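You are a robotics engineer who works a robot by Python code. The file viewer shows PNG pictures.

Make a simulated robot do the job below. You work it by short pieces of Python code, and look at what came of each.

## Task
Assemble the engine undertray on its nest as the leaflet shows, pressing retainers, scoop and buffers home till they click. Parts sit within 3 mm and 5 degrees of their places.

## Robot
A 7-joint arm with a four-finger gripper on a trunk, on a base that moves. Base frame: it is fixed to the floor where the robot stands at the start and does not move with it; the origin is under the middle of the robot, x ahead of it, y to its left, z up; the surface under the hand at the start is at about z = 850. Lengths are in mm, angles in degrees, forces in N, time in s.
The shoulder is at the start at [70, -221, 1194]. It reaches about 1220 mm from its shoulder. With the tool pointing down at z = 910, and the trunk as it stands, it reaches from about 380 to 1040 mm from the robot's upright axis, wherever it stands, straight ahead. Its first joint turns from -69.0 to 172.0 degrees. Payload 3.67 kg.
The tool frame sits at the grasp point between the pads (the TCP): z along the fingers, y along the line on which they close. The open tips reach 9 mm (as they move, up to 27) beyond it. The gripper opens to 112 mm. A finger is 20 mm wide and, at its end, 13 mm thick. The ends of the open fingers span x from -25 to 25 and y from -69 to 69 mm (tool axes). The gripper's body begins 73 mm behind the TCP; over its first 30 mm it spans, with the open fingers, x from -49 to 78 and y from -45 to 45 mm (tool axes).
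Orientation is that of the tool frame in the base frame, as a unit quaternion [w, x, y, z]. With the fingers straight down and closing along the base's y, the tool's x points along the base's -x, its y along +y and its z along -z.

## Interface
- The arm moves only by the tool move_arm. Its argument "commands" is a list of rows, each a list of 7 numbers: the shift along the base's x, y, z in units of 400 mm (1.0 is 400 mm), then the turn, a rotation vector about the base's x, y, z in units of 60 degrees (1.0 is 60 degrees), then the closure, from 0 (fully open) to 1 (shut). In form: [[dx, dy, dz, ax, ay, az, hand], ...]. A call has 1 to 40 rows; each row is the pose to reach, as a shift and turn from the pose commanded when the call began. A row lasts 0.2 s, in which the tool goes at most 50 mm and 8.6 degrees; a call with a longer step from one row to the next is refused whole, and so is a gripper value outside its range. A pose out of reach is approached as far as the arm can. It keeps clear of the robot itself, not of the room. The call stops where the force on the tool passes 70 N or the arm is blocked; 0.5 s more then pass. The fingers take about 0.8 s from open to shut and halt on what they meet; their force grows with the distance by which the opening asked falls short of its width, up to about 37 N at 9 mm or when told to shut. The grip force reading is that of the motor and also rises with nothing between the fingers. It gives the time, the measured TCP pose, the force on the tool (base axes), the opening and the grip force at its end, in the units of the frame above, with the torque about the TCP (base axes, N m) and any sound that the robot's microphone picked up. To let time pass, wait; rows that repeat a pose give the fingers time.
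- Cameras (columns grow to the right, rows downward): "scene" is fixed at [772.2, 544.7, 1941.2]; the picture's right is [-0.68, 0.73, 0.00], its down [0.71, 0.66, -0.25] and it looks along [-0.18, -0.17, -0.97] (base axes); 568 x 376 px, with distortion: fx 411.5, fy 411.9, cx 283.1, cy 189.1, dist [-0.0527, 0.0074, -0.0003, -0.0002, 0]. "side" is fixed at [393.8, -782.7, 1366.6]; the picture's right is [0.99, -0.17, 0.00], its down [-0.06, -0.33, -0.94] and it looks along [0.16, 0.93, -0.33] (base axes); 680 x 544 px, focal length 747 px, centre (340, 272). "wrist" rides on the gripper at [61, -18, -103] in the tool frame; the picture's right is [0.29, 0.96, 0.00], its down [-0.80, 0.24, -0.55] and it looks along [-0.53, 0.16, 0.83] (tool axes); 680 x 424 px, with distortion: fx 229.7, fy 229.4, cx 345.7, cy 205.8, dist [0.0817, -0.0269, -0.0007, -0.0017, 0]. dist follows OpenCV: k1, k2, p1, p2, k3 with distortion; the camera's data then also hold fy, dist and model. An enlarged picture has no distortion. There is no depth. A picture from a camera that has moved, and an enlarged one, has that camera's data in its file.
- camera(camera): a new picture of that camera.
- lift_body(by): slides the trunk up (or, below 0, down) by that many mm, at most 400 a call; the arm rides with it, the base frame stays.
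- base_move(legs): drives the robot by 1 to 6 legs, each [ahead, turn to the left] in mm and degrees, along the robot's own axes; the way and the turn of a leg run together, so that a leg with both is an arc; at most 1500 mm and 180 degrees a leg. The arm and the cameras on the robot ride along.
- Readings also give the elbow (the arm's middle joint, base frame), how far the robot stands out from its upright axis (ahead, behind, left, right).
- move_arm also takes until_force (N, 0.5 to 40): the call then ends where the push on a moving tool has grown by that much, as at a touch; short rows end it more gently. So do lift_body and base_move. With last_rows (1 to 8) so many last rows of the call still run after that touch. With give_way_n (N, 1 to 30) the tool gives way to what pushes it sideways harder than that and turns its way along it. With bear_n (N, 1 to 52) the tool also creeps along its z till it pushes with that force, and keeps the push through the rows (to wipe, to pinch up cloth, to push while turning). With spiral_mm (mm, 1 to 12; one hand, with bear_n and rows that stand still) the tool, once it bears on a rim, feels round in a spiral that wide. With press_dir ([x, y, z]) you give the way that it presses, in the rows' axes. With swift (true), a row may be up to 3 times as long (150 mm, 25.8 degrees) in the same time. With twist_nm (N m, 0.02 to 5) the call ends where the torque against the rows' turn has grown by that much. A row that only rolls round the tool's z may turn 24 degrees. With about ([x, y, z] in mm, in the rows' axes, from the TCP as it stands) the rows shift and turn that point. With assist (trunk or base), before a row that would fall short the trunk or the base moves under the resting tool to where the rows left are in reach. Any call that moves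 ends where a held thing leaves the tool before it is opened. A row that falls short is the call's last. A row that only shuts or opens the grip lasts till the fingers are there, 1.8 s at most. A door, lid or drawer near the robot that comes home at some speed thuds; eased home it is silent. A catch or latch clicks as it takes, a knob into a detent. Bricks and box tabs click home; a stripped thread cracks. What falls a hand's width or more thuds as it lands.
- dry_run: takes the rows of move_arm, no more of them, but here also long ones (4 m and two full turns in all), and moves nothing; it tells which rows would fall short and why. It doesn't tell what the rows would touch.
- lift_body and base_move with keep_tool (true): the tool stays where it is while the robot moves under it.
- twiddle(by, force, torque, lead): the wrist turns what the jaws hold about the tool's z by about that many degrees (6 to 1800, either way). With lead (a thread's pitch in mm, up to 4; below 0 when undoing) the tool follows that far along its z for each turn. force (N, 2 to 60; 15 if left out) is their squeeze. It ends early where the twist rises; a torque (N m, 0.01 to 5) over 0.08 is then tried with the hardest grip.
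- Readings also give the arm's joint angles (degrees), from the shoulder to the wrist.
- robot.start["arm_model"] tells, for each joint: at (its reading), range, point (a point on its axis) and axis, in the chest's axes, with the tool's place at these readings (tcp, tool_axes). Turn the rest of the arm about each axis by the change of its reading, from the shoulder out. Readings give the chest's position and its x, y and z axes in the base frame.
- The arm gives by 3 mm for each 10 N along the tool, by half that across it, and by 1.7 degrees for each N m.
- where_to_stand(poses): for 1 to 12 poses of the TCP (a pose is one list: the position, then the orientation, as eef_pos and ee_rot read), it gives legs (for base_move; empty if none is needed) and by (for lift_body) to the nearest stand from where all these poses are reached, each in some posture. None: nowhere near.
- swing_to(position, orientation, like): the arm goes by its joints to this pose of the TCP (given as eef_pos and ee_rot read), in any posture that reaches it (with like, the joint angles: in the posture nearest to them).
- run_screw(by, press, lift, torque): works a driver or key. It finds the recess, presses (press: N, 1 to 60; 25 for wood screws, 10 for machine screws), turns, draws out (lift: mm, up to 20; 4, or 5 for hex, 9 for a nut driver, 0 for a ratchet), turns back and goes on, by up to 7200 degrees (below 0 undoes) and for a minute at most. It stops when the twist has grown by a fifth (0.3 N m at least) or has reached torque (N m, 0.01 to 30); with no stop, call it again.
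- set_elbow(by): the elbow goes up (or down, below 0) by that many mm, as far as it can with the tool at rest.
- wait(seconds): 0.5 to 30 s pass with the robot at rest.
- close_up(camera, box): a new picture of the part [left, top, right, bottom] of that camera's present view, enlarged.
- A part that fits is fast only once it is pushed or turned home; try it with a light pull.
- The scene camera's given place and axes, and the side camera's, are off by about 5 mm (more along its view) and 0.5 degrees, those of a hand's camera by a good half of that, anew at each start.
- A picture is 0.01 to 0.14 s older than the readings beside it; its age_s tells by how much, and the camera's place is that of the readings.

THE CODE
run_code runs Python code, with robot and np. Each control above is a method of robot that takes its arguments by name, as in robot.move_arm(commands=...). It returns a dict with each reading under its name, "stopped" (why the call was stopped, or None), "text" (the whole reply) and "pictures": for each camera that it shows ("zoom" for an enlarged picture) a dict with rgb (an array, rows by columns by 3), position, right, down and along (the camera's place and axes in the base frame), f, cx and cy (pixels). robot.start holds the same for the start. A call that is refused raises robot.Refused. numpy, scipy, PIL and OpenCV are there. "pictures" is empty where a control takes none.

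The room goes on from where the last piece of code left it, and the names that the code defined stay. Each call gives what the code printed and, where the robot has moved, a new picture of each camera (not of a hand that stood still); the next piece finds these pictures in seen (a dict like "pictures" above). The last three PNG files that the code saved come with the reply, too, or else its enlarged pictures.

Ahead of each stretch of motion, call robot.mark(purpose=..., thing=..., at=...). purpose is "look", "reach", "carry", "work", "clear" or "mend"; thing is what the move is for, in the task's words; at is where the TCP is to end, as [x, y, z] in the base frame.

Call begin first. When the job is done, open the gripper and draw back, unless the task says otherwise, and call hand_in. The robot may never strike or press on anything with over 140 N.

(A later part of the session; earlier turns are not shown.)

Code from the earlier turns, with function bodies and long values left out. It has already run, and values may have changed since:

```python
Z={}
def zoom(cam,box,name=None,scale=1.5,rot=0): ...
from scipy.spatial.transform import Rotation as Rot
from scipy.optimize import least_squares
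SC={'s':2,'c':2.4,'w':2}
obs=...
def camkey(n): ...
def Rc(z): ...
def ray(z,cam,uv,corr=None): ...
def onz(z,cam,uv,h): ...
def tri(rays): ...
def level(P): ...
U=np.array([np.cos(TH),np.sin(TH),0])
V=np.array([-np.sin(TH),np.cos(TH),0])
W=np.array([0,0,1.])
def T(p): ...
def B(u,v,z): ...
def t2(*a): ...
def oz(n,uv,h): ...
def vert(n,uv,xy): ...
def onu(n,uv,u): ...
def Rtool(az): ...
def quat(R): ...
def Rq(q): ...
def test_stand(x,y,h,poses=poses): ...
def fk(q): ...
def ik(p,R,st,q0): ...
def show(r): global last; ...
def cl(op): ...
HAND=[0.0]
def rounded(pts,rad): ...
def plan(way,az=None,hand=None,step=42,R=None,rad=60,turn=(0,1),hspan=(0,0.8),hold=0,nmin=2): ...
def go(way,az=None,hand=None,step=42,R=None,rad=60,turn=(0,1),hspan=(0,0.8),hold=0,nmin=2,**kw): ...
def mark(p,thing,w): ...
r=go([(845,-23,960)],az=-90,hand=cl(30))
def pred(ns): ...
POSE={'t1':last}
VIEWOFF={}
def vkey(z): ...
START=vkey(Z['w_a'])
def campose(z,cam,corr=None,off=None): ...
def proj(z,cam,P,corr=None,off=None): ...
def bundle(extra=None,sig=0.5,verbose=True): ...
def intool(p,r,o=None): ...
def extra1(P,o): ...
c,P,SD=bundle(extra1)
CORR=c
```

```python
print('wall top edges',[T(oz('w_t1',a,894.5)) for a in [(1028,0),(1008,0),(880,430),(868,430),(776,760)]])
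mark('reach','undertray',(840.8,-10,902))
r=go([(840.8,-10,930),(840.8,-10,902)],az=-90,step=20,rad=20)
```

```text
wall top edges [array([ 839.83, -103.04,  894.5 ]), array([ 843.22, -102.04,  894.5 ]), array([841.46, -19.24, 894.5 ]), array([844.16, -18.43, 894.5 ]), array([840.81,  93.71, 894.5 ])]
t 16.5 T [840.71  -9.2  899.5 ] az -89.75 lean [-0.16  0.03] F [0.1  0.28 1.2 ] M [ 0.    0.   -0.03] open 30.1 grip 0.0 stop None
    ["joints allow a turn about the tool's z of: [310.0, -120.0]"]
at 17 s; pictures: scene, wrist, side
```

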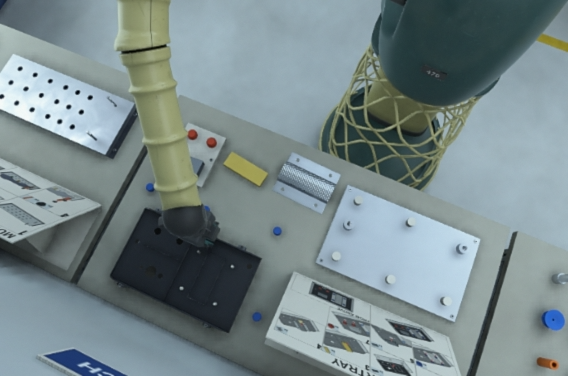

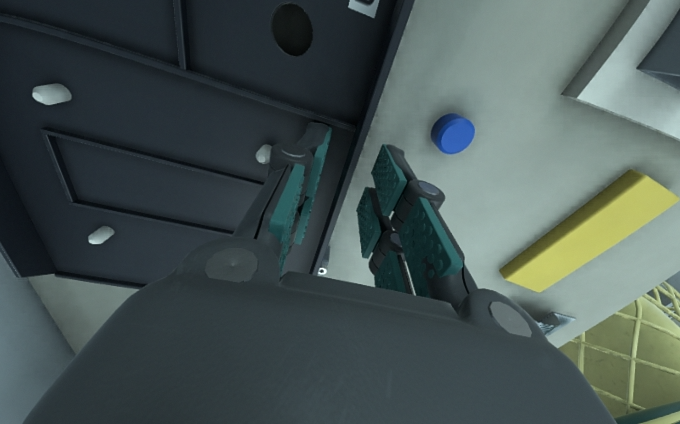

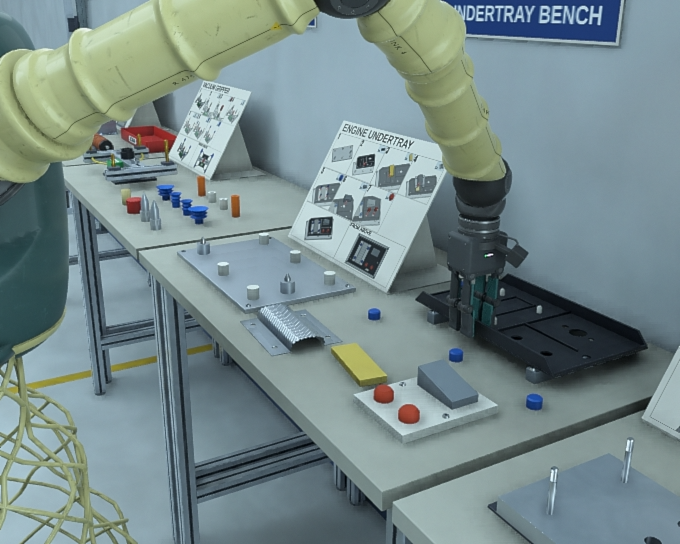

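```python
POSE['t2']=last
zoom('wrist',[180,0,520,285],'w_t3',2)
zoom('wrist',[20,60,340,285],'w_t4',2)
zoom('side',[440,275,540,365],'s_f2',2)
pred(['w_t3','w_t4'])
for k in ('capP','capM','tipP','tipM'):
    pt=intool(P[k],POSE['t1'],VIEWOFF[vkey(Z['w_t1'])]); print(k,proj(Z['s_f2'],'side',np.array(last['eef_pos'])+Rq(last['ee_rot'])@pt)*2)
```

```text
w_t3 R2(996,404) bhL(507,90) capM(190,651) hcFL(1341,295) rbNL(593,807) ribT(190,206) stNL(374,799) stNM(411,469) tipM(582,398) tipP(862,484)
w_t4 capM(687,602) pkFL(288,540) pkFR(192,282) rbNL(1190,798) ribT(686,46) stFL(363,682) stFM(168,161) stNL(917,788) stNM(963,375) tipM(1176,286)
capP [432.   431.55]
capM [769.25 353.36]
tipP [471.99 757.89]
tipM [662.75 706.86]
at 17 s; pictures: w_t3.png, w_t4.png, s_f2.png
```

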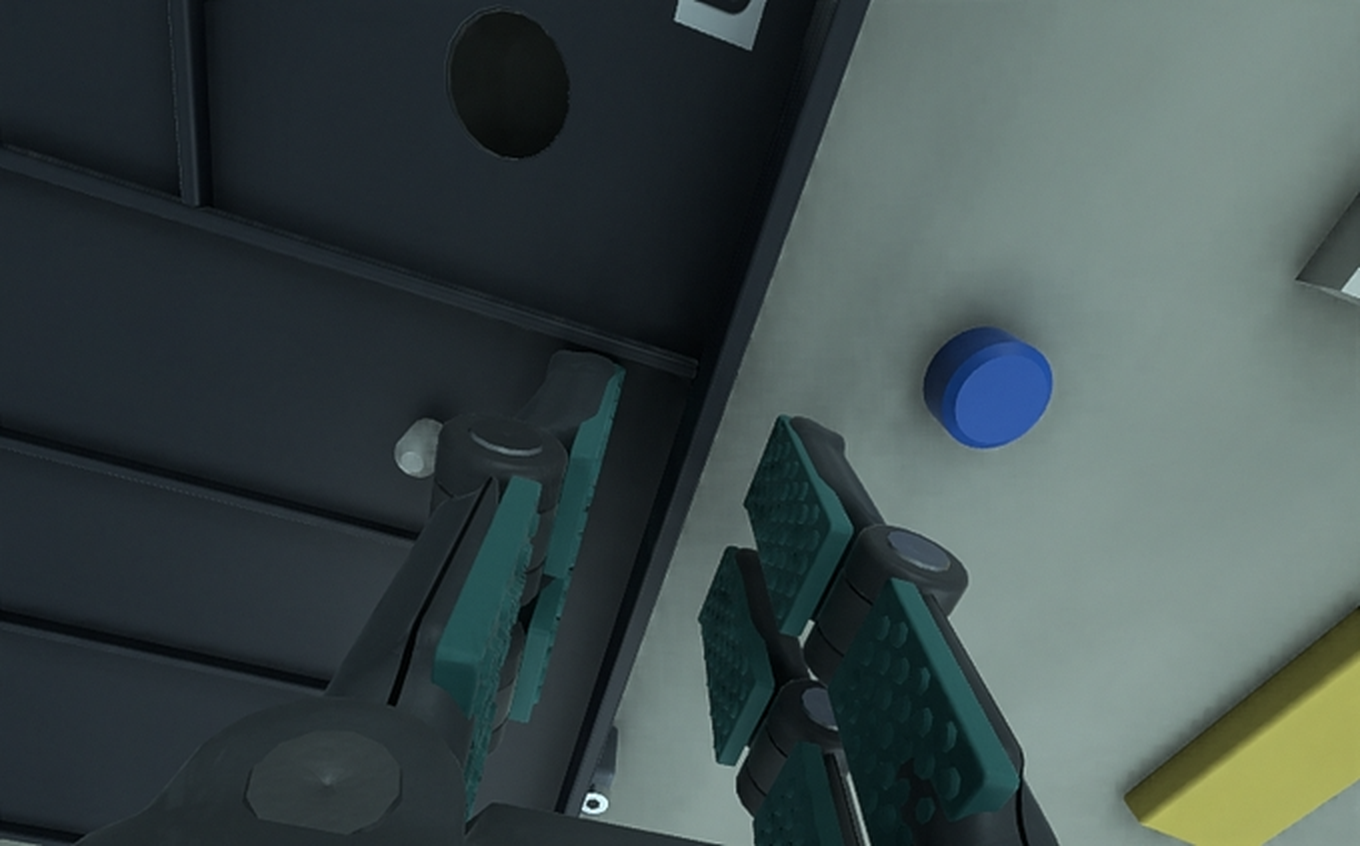

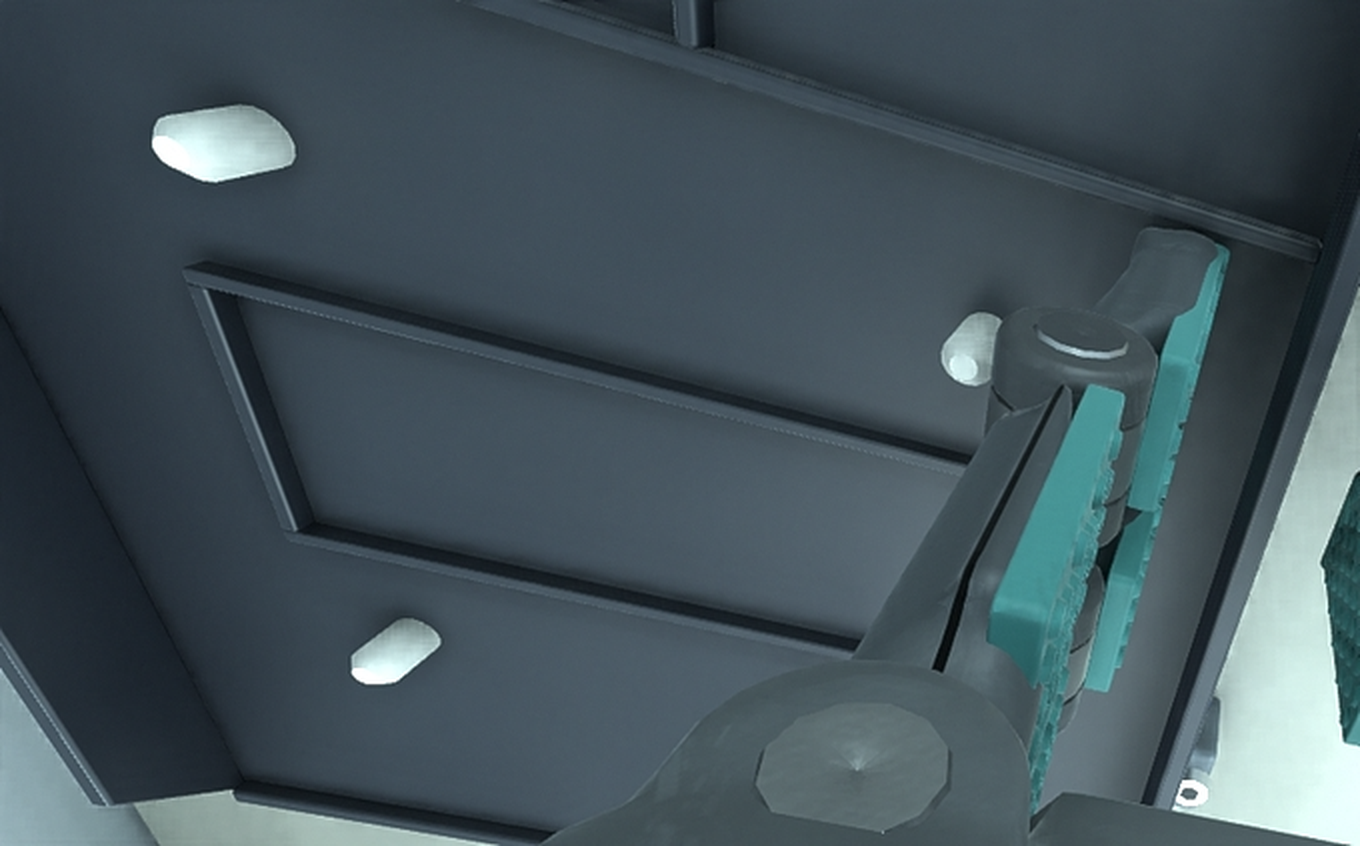

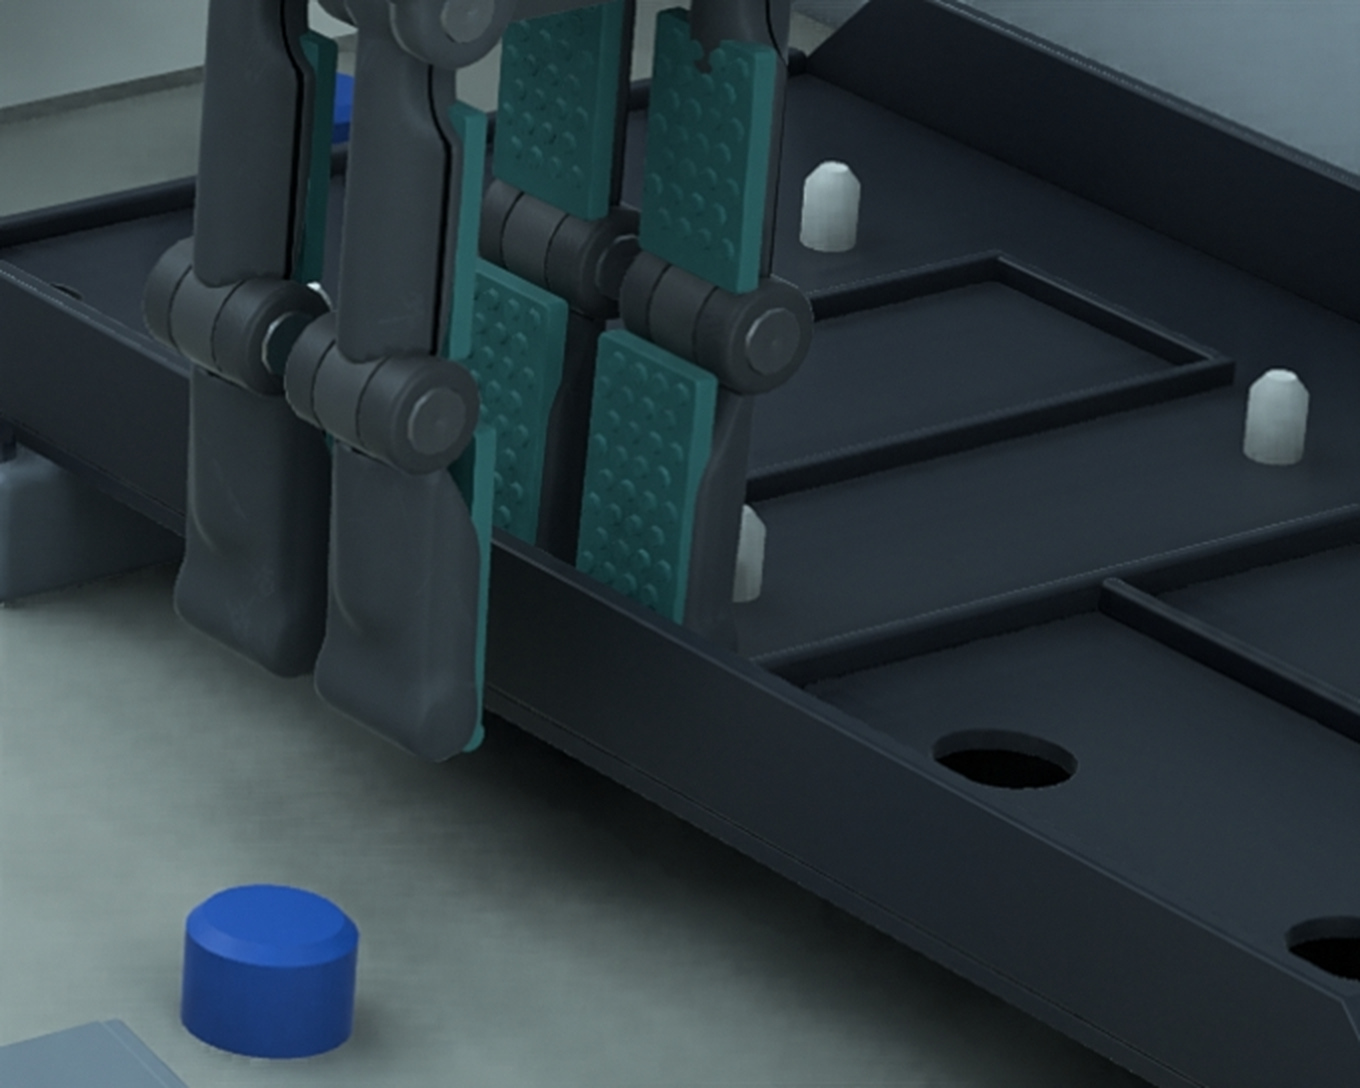

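```python
obs['w_t3']={'R2':(998,399),'bhL':(507,83),'rbNL':(595,803),'stNM':(413,461),'capP2':(920,551),'capM2':(506,435),'tipP2':(784,417),'tipM2':(623,368)}
obs['w_t4']={'stFM':(167,152),'stFL':(362,675),'stNM':(963,367),'rbNL':(1191,793)}
obs['s_f2']={'capP2':(437,421),'capM2':(773,341),'tipP2':(478,747),'stFL':(834,166),'stFM':(1279,374),'R2':(273,909)}
for n in ('w_t1','s_f1'):
    for k in ('pkFL','pkFR','ribT'): obs[n].pop(k,None)
import inspect
VP=np.array([.8,.8,.8,.12,.12,.12])
def bundle(extra=None,sig=0.5):
    OBS=[(n,k,np.array(uv)/SC[n[0]]) for n,o in obs.items() for k,uv in o.items()]
    seenby={}
    for n,k,uv in OBS: seenby.setdefault(k,set()).add(vkey(Z[n]))
    names=sorted(k for k in seenby if len(seenby[k])>1)
    P0=np.array([tri([ray(Z[n],camkey(n),uv) for n,kk,uv in OBS if kk==k]) for k in names])
    idx={k:i for i,k in enumerate(names)}
    groups={}
    for n,k,uv in OBS:
        if k in idx: groups.setdefault(n,[]).append((idx[k],uv))
    groups={n:(np.array([g[0] for g in G]),np.array([g[1] for g in G])) for n,G in groups.items()}
    views=sorted({vkey(Z[n]) for n in groups if n[0]=='w'}); nv=len(views)
    pri={'side':np.array([4,4,7,.3,.3,.3]),'scene':np.array([4,4,7,.3,.3,.3]),'wrist':np.array([1.7,1.7,2.7,.2,.2,.2])}
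    def unpack(x): return {'side':x[:6],'scene':x[6:12],'wrist':x[12:18]},{v:x[18+6*i:24+6*i] for i,v in enumerate(views)},x[18+6*nv:].reshape(-1,3)
    def res(x):
        c,o,P=unpack(x); r=[((proj(Z[n],camkey(n),P[I],c,o.get(vkey(Z[n])))-Uv)/sig).ravel() for n,(I,Uv) in groups.items()]
        r+= [c[k]/pri[k] for k in c]
        r+= [o[v]/(np.array([2,2,.8,.12,.12,.2]) if v==START else VP) for v in o]
        if extra: r.append(np.array(extra({k:P[i] for k,i in idx.items()},o)))
        return np.concatenate(r)
    s=least_squares(res,np.r_[CORR['side'],CORR['scene'],CORR['wrist'],np.concatenate([VIEWOFF.get(v,np.zeros(6)) for v in views]),P0.ravel()],loss='soft_l1',f_scale=2,max_nfev=30)
    c,o,P=unpack(s.x)
    cov=np.linalg.inv(s.jac.T@s.jac); sd=np.sqrt(np.diag(cov))
    for n,(I,Uv) in groups.items():
        e=proj(Z[n],camkey(n),P[I],c,o.get(vkey(Z[n])))-Uv
        bad=[(names[i],np.round(ee,1)) for i,ee in zip(I,e) if np.linalg.norm(ee)>3*sig]
        if bad: print(n,'rms',np.sqrt((e**2).mean()).round(2),bad)
    print(c); print('sd',sd[:18])
    for v in o: print([n for n in groups if vkey(Z[n])==v][0],T(o[v][:3]),o[v][3:])
    VIEWOFF.update(o)
    return c,{k:P[i] for k,i in idx.items()},{k:sd[18+6*nv+3*i:21+6*nv+3*i] for k,i in idx.items()}
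def truepose(r,z,o):
    dR=Rot.from_rotvec(np.radians(o[3:])).as_matrix(); c0=np.array(z['position'])
    return c0+o[:3]+dR@(np.array(r['eef_pos'])-c0), dR@Rq(r['ee_rot'])
def extra1(P,o,pr=False):
    r=level(P); G=[]
    for s,pn,zn in (('','t1','w_t1'),('2','t2','w_t3')):
        p,R=truepose(POSE[pn],Z[zn],o[vkey(Z[zn])])
        g=np.array([R.T@(P[k+s]-p) for k in ('capP','capM','tipP','tipM')]); G.append(g); a,b,c_,d=g
        r+=[(a[1]+b[1])/2/0.3,(c_[1]+d[1])/2/0.4,((c_[0]+d[0])/2-24.5)/0.7,((c_[2]+d[2])/2-26.5)/0.8]
        if pr: print(pn,T(p),g.round(1).tolist())
    r+=list((G[0]-G[1]).ravel()/0.2)
    return r
c,P,SD=bundle(extra1); CORR=c; extra1(P,VIEWOFF,True)
for k in ['R2','bhL','phL','phR','stNM','stFM','stFL','stNL','pinL','pinR','npNM','shFL']: print(k,T(P[k]),SD[k])
```

```text
Traceback (most recent call last):
  File "code19", line 52, in <module>
    c,P,SD=bundle(extra1); CORR=c; extra1(P,VIEWOFF,True)
           ~~~~~~^^^^^^^^
  File "code19", line 29, in bundle
    s=least_squares(res,np.r_[CORR['side'],CORR['scene'],CORR['wrist'],np.concatenate([VIEWOFF.get(v,np.zeros(6)) for v in views]),P0.ravel()],loss='soft_l1',f_scale=2,max_nfev=30)
  File "code19", line 27, in res
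    if extra: r.append(np.array(extra({k:P[i] for k,i in idx.items()},o)))
                                ~~~~~^^^^^^^^^^^^^^^^^^^^^^^^^^^^^^^^^^^
  File "code19", line 47, in extra1
    g=np.array([R.T@(P[k+s]-p) for k in ('capP','capM','tipP','tipM')]); G.append(g); a,b,c_,d=g
                     ~^^^^^
KeyError: 'tipM2'
at 17 s; pictures: none, as the robot has not moved
```

```python
def extra1(P,o,pr=False):
    r=level(P); G=[]
    for s,pn,zn in (('','t1','w_t1'),('2','t2','w_t3')):
        p,R=truepose(POSE[pn],Z[zn],o[vkey(Z[zn])])
        g=np.array([R.T@(P[k+s]-p) for k in ('capP','capM','tipP','tipM') if k+s in P]); G.append(g)
        if pr: print(pn,T(p),g.round(1).tolist())
    a,b,c_,d=G[0]
    r+=[(a[1]+b[1])/2/0.3,(c_[1]+d[1])/2/0.4,((c_[0]+d[0])/2-24.5)/0.7,((c_[2]+d[2])/2-26.5)/0.8]
    r+=list((G[0][:3]-G[1]).ravel()/0.2)
    return r
c,P,SD=bundle(extra1); CORR=c; extra1(P,VIEWOFF,True)
for k in ['R2','bhL','phL','phR','stNM','stFM','stFL','stNL','pinL','pinR','npNM','shFL']: print(k,T(P[k]),SD[k])
```

```text
w_t1 rms 0.97 [('R2', array([1.5, 0.7])), ('tipP', array([-0. , -2.3])), ('tipM', array([-0.5, -2.2]))]
s_f2 rms 0.98 [('tipP2', array([-1.9, -0. ])), ('R2', array([-0.2,  2.6]))]
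{'side': array([-2.55, -1.56,  1.52, -0.14,  0.13, -0.44]), 'scene': array([-5.4 , -6.79,  8.42,  0.2 , -0.4 , -0.15]), 'wrist': array([-0.03,  0.77, -2.63, -0.37, -0.05, -0.02])}
sd [1.89 1.22 2.47 0.04 0.08 0.05 2.06 2.4  1.83 0.13 0.1  0.09 0.32 0.62 0.83 0.08 0.08 0.09]
w_n1 [-0.13  0.15 -0.14] [ 0.05 -0.04 -0.02]
w_a [0.31 0.3  0.24] [-0.07  0.08  0.01]
w_t3 [0.64 0.33 0.48] [0.   0.16 0.08]
w_t1 [-0.33 -0.35 -0.62] [ 0.09 -0.06 -0.06]
t1 [845.56 -22.72 960.82] [[25.8, 28.0, -22.2], [26.1, -28.1, -22.3], [24.5, 16.0, 27.0], [24.8, -15.9, 26.6]]
t2 [840.99  -8.8  900.1 ] [[26.3, 28.1, -22.4], [26.3, -28.6, -22.5], [24.8, 15.9, 26.8]]
R2 [782.06 -46.92 864.62] [0.61 0.79 0.95]
bhL [884.67 -69.28 872.94] [0.68 0.79 0.97]
phL [871.49 123.98 873.04] [0.73 0.78 0.98]
phR [ 929.17 -172.24  873.  ] [0.84 0.98 0.97]
stNM [889.59  -8.92 885.05] [0.64 0.74 0.94]
stFM [989.36  -8.95 885.08] [0.74 0.78 0.96]
stFL [989.52  84.97 884.95] [0.72 0.76 0.96]
stNL [889.61  84.99 884.94] [0.62 0.72 0.95]
pinL [611.03 612.53 896.16] [1.   1.04 1.08]
pinR [669.23 317.27 896.52] [0.68 0.83 0.99]
npNM [599.33 465.14 881.57] [0.83 0.82 0.98]
shFL [651.55 218.21 851.83] [0.61 0.71 0.96]
at 17 s; pictures: none, as the robot has not moved
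```

```python
def rel(d,hand=None,n=1,rv=(0,0,0),hold=0,**kw):
    h=HAND[0] if hand is None else hand; d=B(*d); rv=B(*rv)
    rows=[[*map(float,d*(i+1)/n/400),*map(float,rv*(i+1)/n/60),float(h)] for i in range(n)]
    rows+=[rows[-1]]*hold
    r=robot.move_arm(commands=rows,**kw); HAND[0]=h; return show(r)
def here(): return T(np.array(last['eef_pos']))
r=rel((0,0,0.6),hand=1.0,hold=3)
POSE['tg']=last
if r['opening']>0.3 or r['grasp_force']>20:
    mark('carry','undertray',(841,-9,945))
    r=go([here()+[0,0,45]],step=15,hold=0)
zoom('side',[400,230,670,400],'s_l1',2)
```

```text
t 18.1 T [841.84 -10.78 901.2 ] az -89.68 lean [-0.06 -0.32] F [0.86 0.33 0.2 ] M [-0.41  0.01  0.01] open 4.1 grip 34.9 stop None
    ['mean force: [-0.01, 0.01, 0.26]', "joints allow a turn about the tool's z of: [310.0, -120.0]"]
t 19.6 T [839.89  -9.12 945.9 ] az -89.75 lean [0. 0.] F [-0.07 -0.19 -2.6 ] M [0.03 0.29 0.  ] open 4.1 grip 35.0 stop None
    ["joints allow a turn about the tool's z of: [310.0, -120.0]"]
at 20 s; pictures: scene, wrist, side, s_l1.png
```

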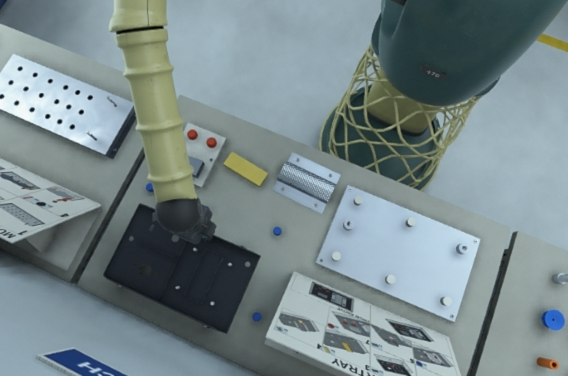

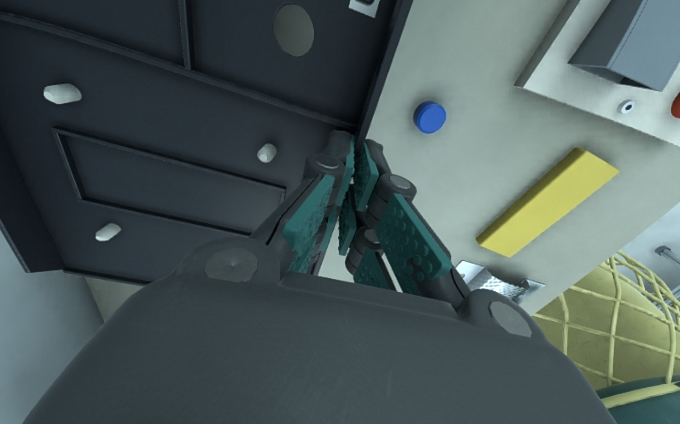

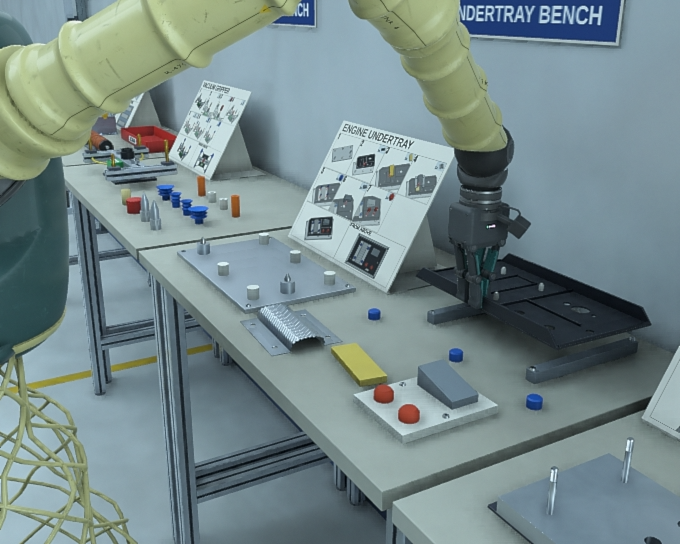

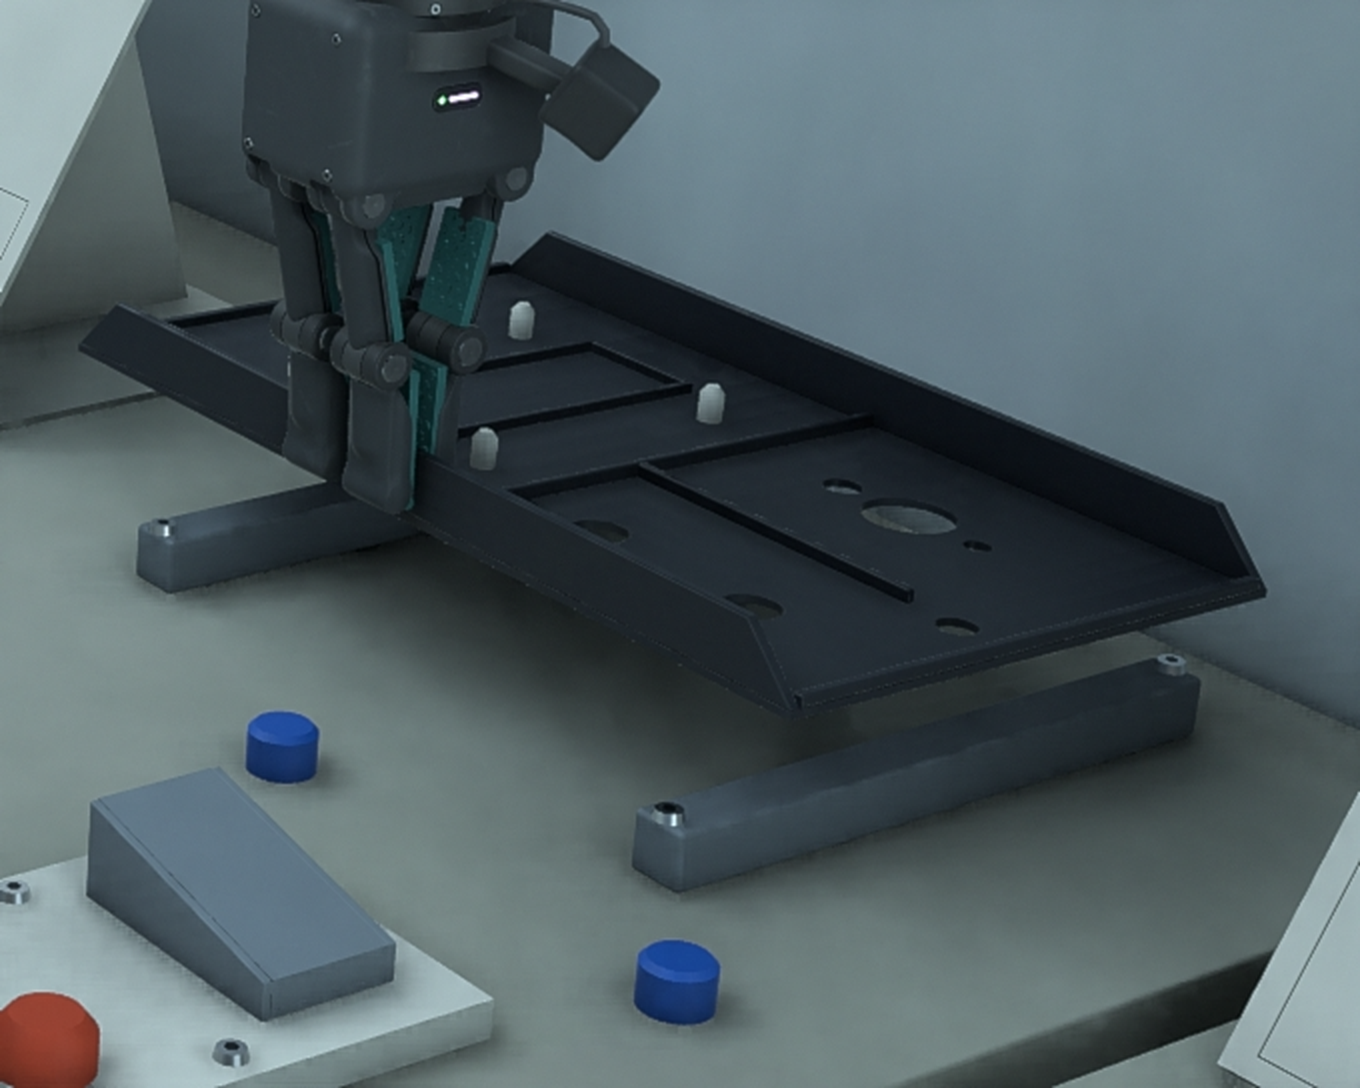

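```python
zoom('scene',[95,195,275,345],'c_l1',2.4)
TM={k:T(P[k]) for k in ['bhL','bhR','phL','phR','scB','scM','scS','stNM','stNL','stFM','stFL']}
TC=np.array([939.5,-24.1,873.0]); TM={k:v-TC for k,v in TM.items()}; print(TM)
def rigid(model,ob,x0,free=(0,1,2,3,4,5),offs={}):
    x0=np.array(x0,float); free=list(free)
    def full(y): x=x0.copy(); x[free]=y; return x
    def f(y):
        x=full(y); R=Rot.from_rotvec(np.radians(x[3:])).as_matrix()
        return np.concatenate([proj(Z[n],camkey(n),B(*(x[:3]+R@np.array(model[k]))),off=offs.get(n))-np.array(uv)/SC[n[0]] for n,o in ob.items() for k,uv in o.items()])
    s=least_squares(f,x0[free],loss='soft_l1'); print('rigid',full(s.x),'rms',np.sqrt(np.mean(s.fun**2)).round(2),'max',np.abs(s.fun).max().round(1)); return full(s.x)
x=rigid(TM,{'s_l1':{'stFL':(522,304),'stFM':(712,386),'stNM':(485,431),'scB':(909,517),'scM':(842,486),'scS':(977,546),'phR':(957,627)}},[939,-24,918,0,0,0])
```

```text
{'bhL': array([-54.83, -45.18,  -0.06]), 'bhR': array([ -55.01, -110.26,   -0.03]), 'phL': array([-68.01, 148.08,   0.04]), 'phR': array([ -10.33, -148.14,   -0.  ]), 'scB': array([ 44.99, -77.92,  -0.05]), 'scM': array([ 44.69, -50.12,  -0.  ]), 'scS': array([  45.05, -106.04,    0.01]), 'stNM': array([-49.91,  15.18,  12.05]), 'stNL': array([-49.89, 109.09,  11.94]), 'stFM': array([49.86, 15.15, 12.08]), 'stFL': array([ 50.02, 109.07,  11.95])}
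rigid [936.87 -25.52 915.87   0.2    1.49   0.4 ] rms 0.23 max 0.6
at 20 s; pictures: c_l1.png
```

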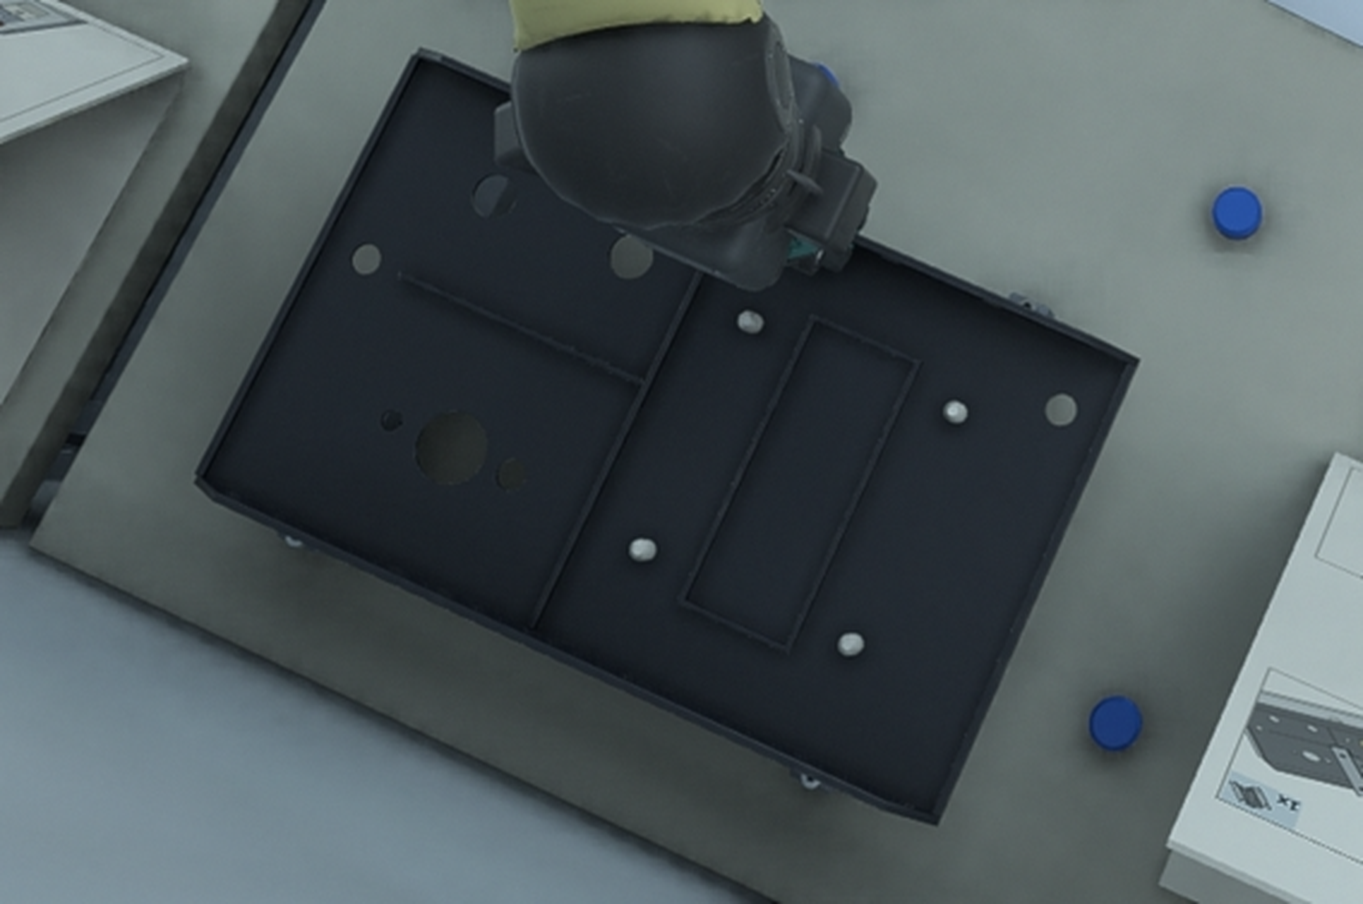

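```python
x=rigid(TM,{'s_l1':{'stFL':(522,304),'stFM':(712,386),'stNM':(485,431),'scB':(909,517),'scM':(842,486),'scS':(977,546),'phR':(957,627)},
 'c_l1':{'phR':(366,259),'phL':(1061,410),'stNM':(748,321),'stNL':(955,412),'stFM':(640,549),'stFL':(849,644),'scB':(451,448)}},x)
TNEST=np.array([679.3,464.9,884.6]); 
dR=Rot.from_rotvec(np.radians([0,0,0.13])).as_matrix()@Rot.from_rotvec(np.radians(x[3:])).as_matrix().T
M=np.array([U,V,W]).T
tgt=TNEST+[0,0,21]+dR@(here()-x[:3]); Rt=M@dR@M.T@Rq(last['ee_rot']); print(tgt)
way=[(600,20,968),(tgt[0],tgt[1]-10,965),tgt]
print(robot.dry_run(commands=plan(way,R=Rt,step=35,rad=120))['text'])
mark('carry','undertray',tgt)
r=go(way,R=Rt,step=35,rad=120)
zoom('side',[170,195,365,325],'s_p1',2)
zoom('scene',[315,180,485,325],'c_p1',2.4)
```

```text
rigid [938.   -24.46 915.25   0.21   1.4    0.4 ] rms 0.27 max 0.7
[580.55 480.81 933.8 ]
every row is in reach
t 24.5 T [580.86 479.49 936.2 ] az -90.16 lean [ 1.41 -0.41] F [-0.7  -0.17 -2.7 ] M [0.06 0.29 0.  ] open 4.1 grip 34.6 stop None
    ["joints allow a turn about the tool's z of: [80.0, -180.0]"]
at 25 s; pictures: scene, wrist, side, s_p1.png, c_p1.png
```

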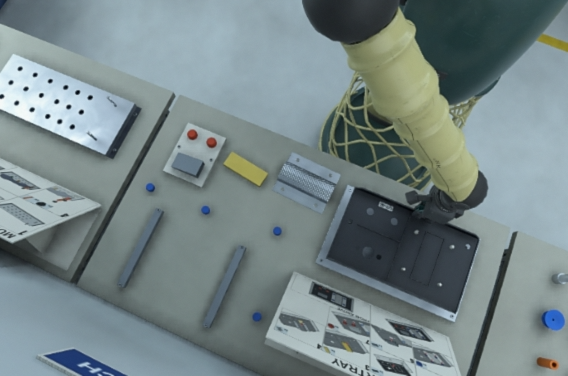

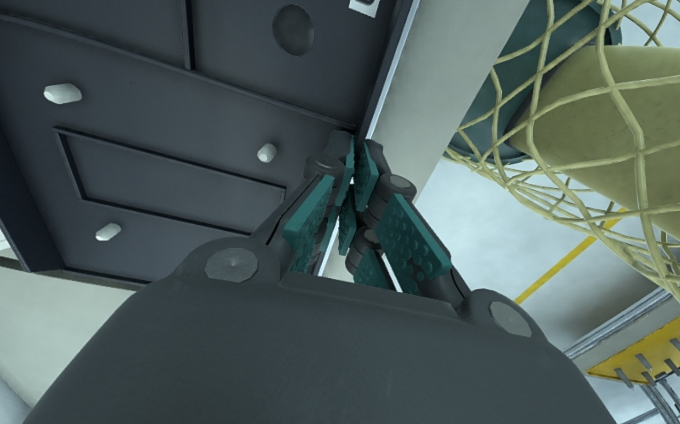

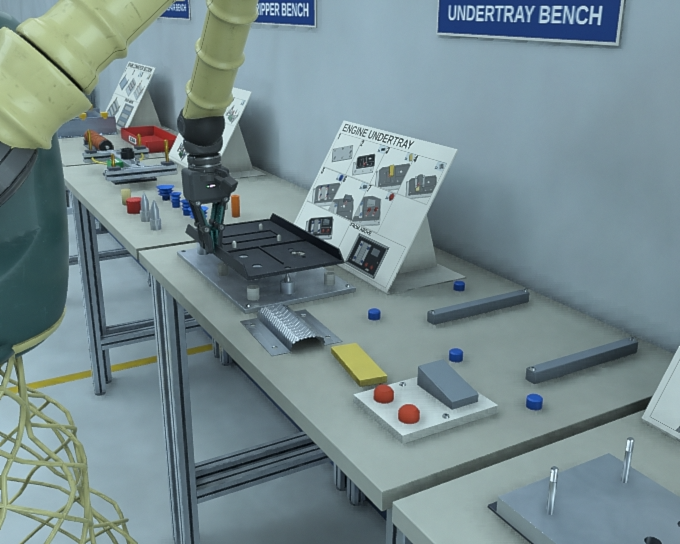

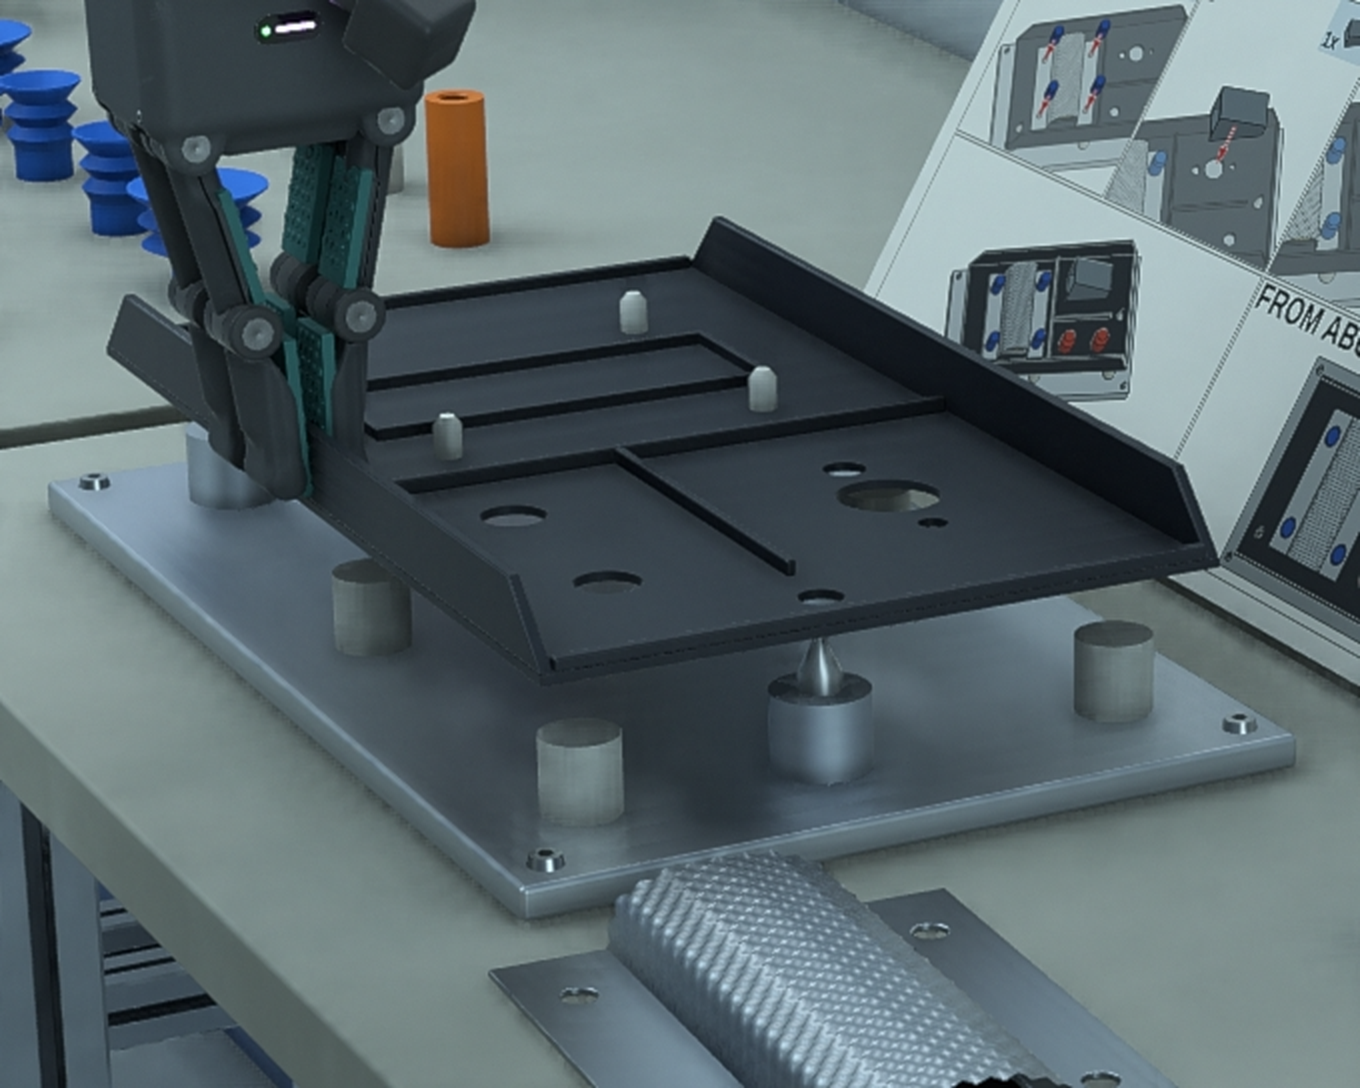

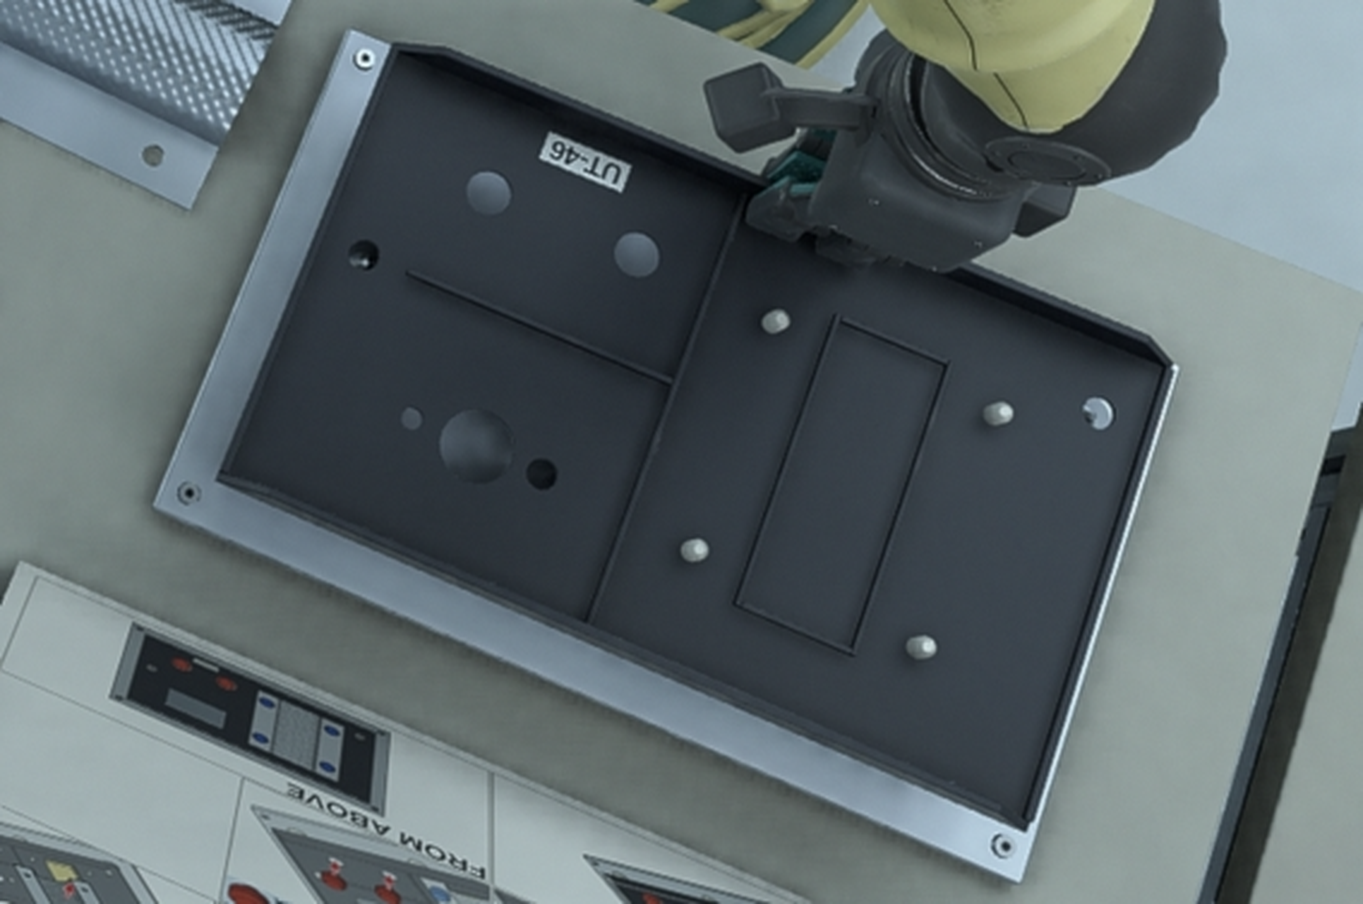

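```python
x=rigid(TM,{'s_p1':{'stFL':(633,293),'stFM':(762,368),'stNM':(446,414),'scB':(888,495),'scM':(844,468),'scS':(932,522),'phR':(821,597),'bhL':(513,516),'bhR':(607,582)},
 'c_p1':{'phR':(363,256),'phL':(1098,413),'stNM':(779,320),'stNL':(1004,412),'stFM':(698,549),'stFL':(926,647),'scB':(476,445),'scM':(541,474),'scS':(411,418),'bhL':(636,255),'bhR':(488,192)}},list(TNEST)+[0,0,0])
Rx=Rot.from_rotvec(np.radians(x[3:])).as_matrix()
for a,b in (('phL','pinL'),('phR','pinR')): print(T(P[b])-(x[:3]+Rx@TM[a]))
print(last['joint angles'])
```

```text
rigid [679.21 462.94 907.67  -0.23   0.13  -0.1 ] rms 0.33 max 1.0
[ -0.43   1.39 -11.11]
[  0.6    2.45 -11.75]
[132.8, -2.7, 49.2, 123.6, -64.0, -37.9, 4.4]
at 25 s; pictures: none, as the robot has not moved
```

```python
def steps(ds,rv=(0,0,0),hand=None,**kw):
    h=HAND[0] if hand is None else hand
    rows=[[*map(float,B(*d)/400),*map(float,B(*rv)/60),float(h)] for d in ds]
    r=robot.move_arm(commands=rows,**kw); HAND[0]=h; return show(r)
mark('carry','undertray',(580.8,481,912))
r=steps([(0.1,1.7,-z) for z in (4,8,12,16,19,21.5,23,24)],rv=(0.2,-0.1,0.2),until_force=6)
zoom('side',[170,195,365,325],'s_p2',2)
zoom('scene',[315,180,485,325],'c_p2',2.4)
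```

```text
t 26.2 T [580.08 481.15 918.1 ] az -90.16 lean [ 1.72 -0.06] F [-0.65 -0.62 -2.  ] M [-0.01  0.3  -0.04] open 4.1 grip 34.4 stop stopped in row 6: the force on the tool changed by as much as was asked; the commanded pose now lies on the row's line, as far along as the tool got
    ["joints allow a turn about the tool's z of: [70.0, -180.0]", "stopped in row 6: the force on the tool changed by as much as was asked; the commanded pose now lies on the row's line, as far along as the tool got"]
at 26 s; pictures: scene, wrist, side, s_p2.png, c_p2.png
```

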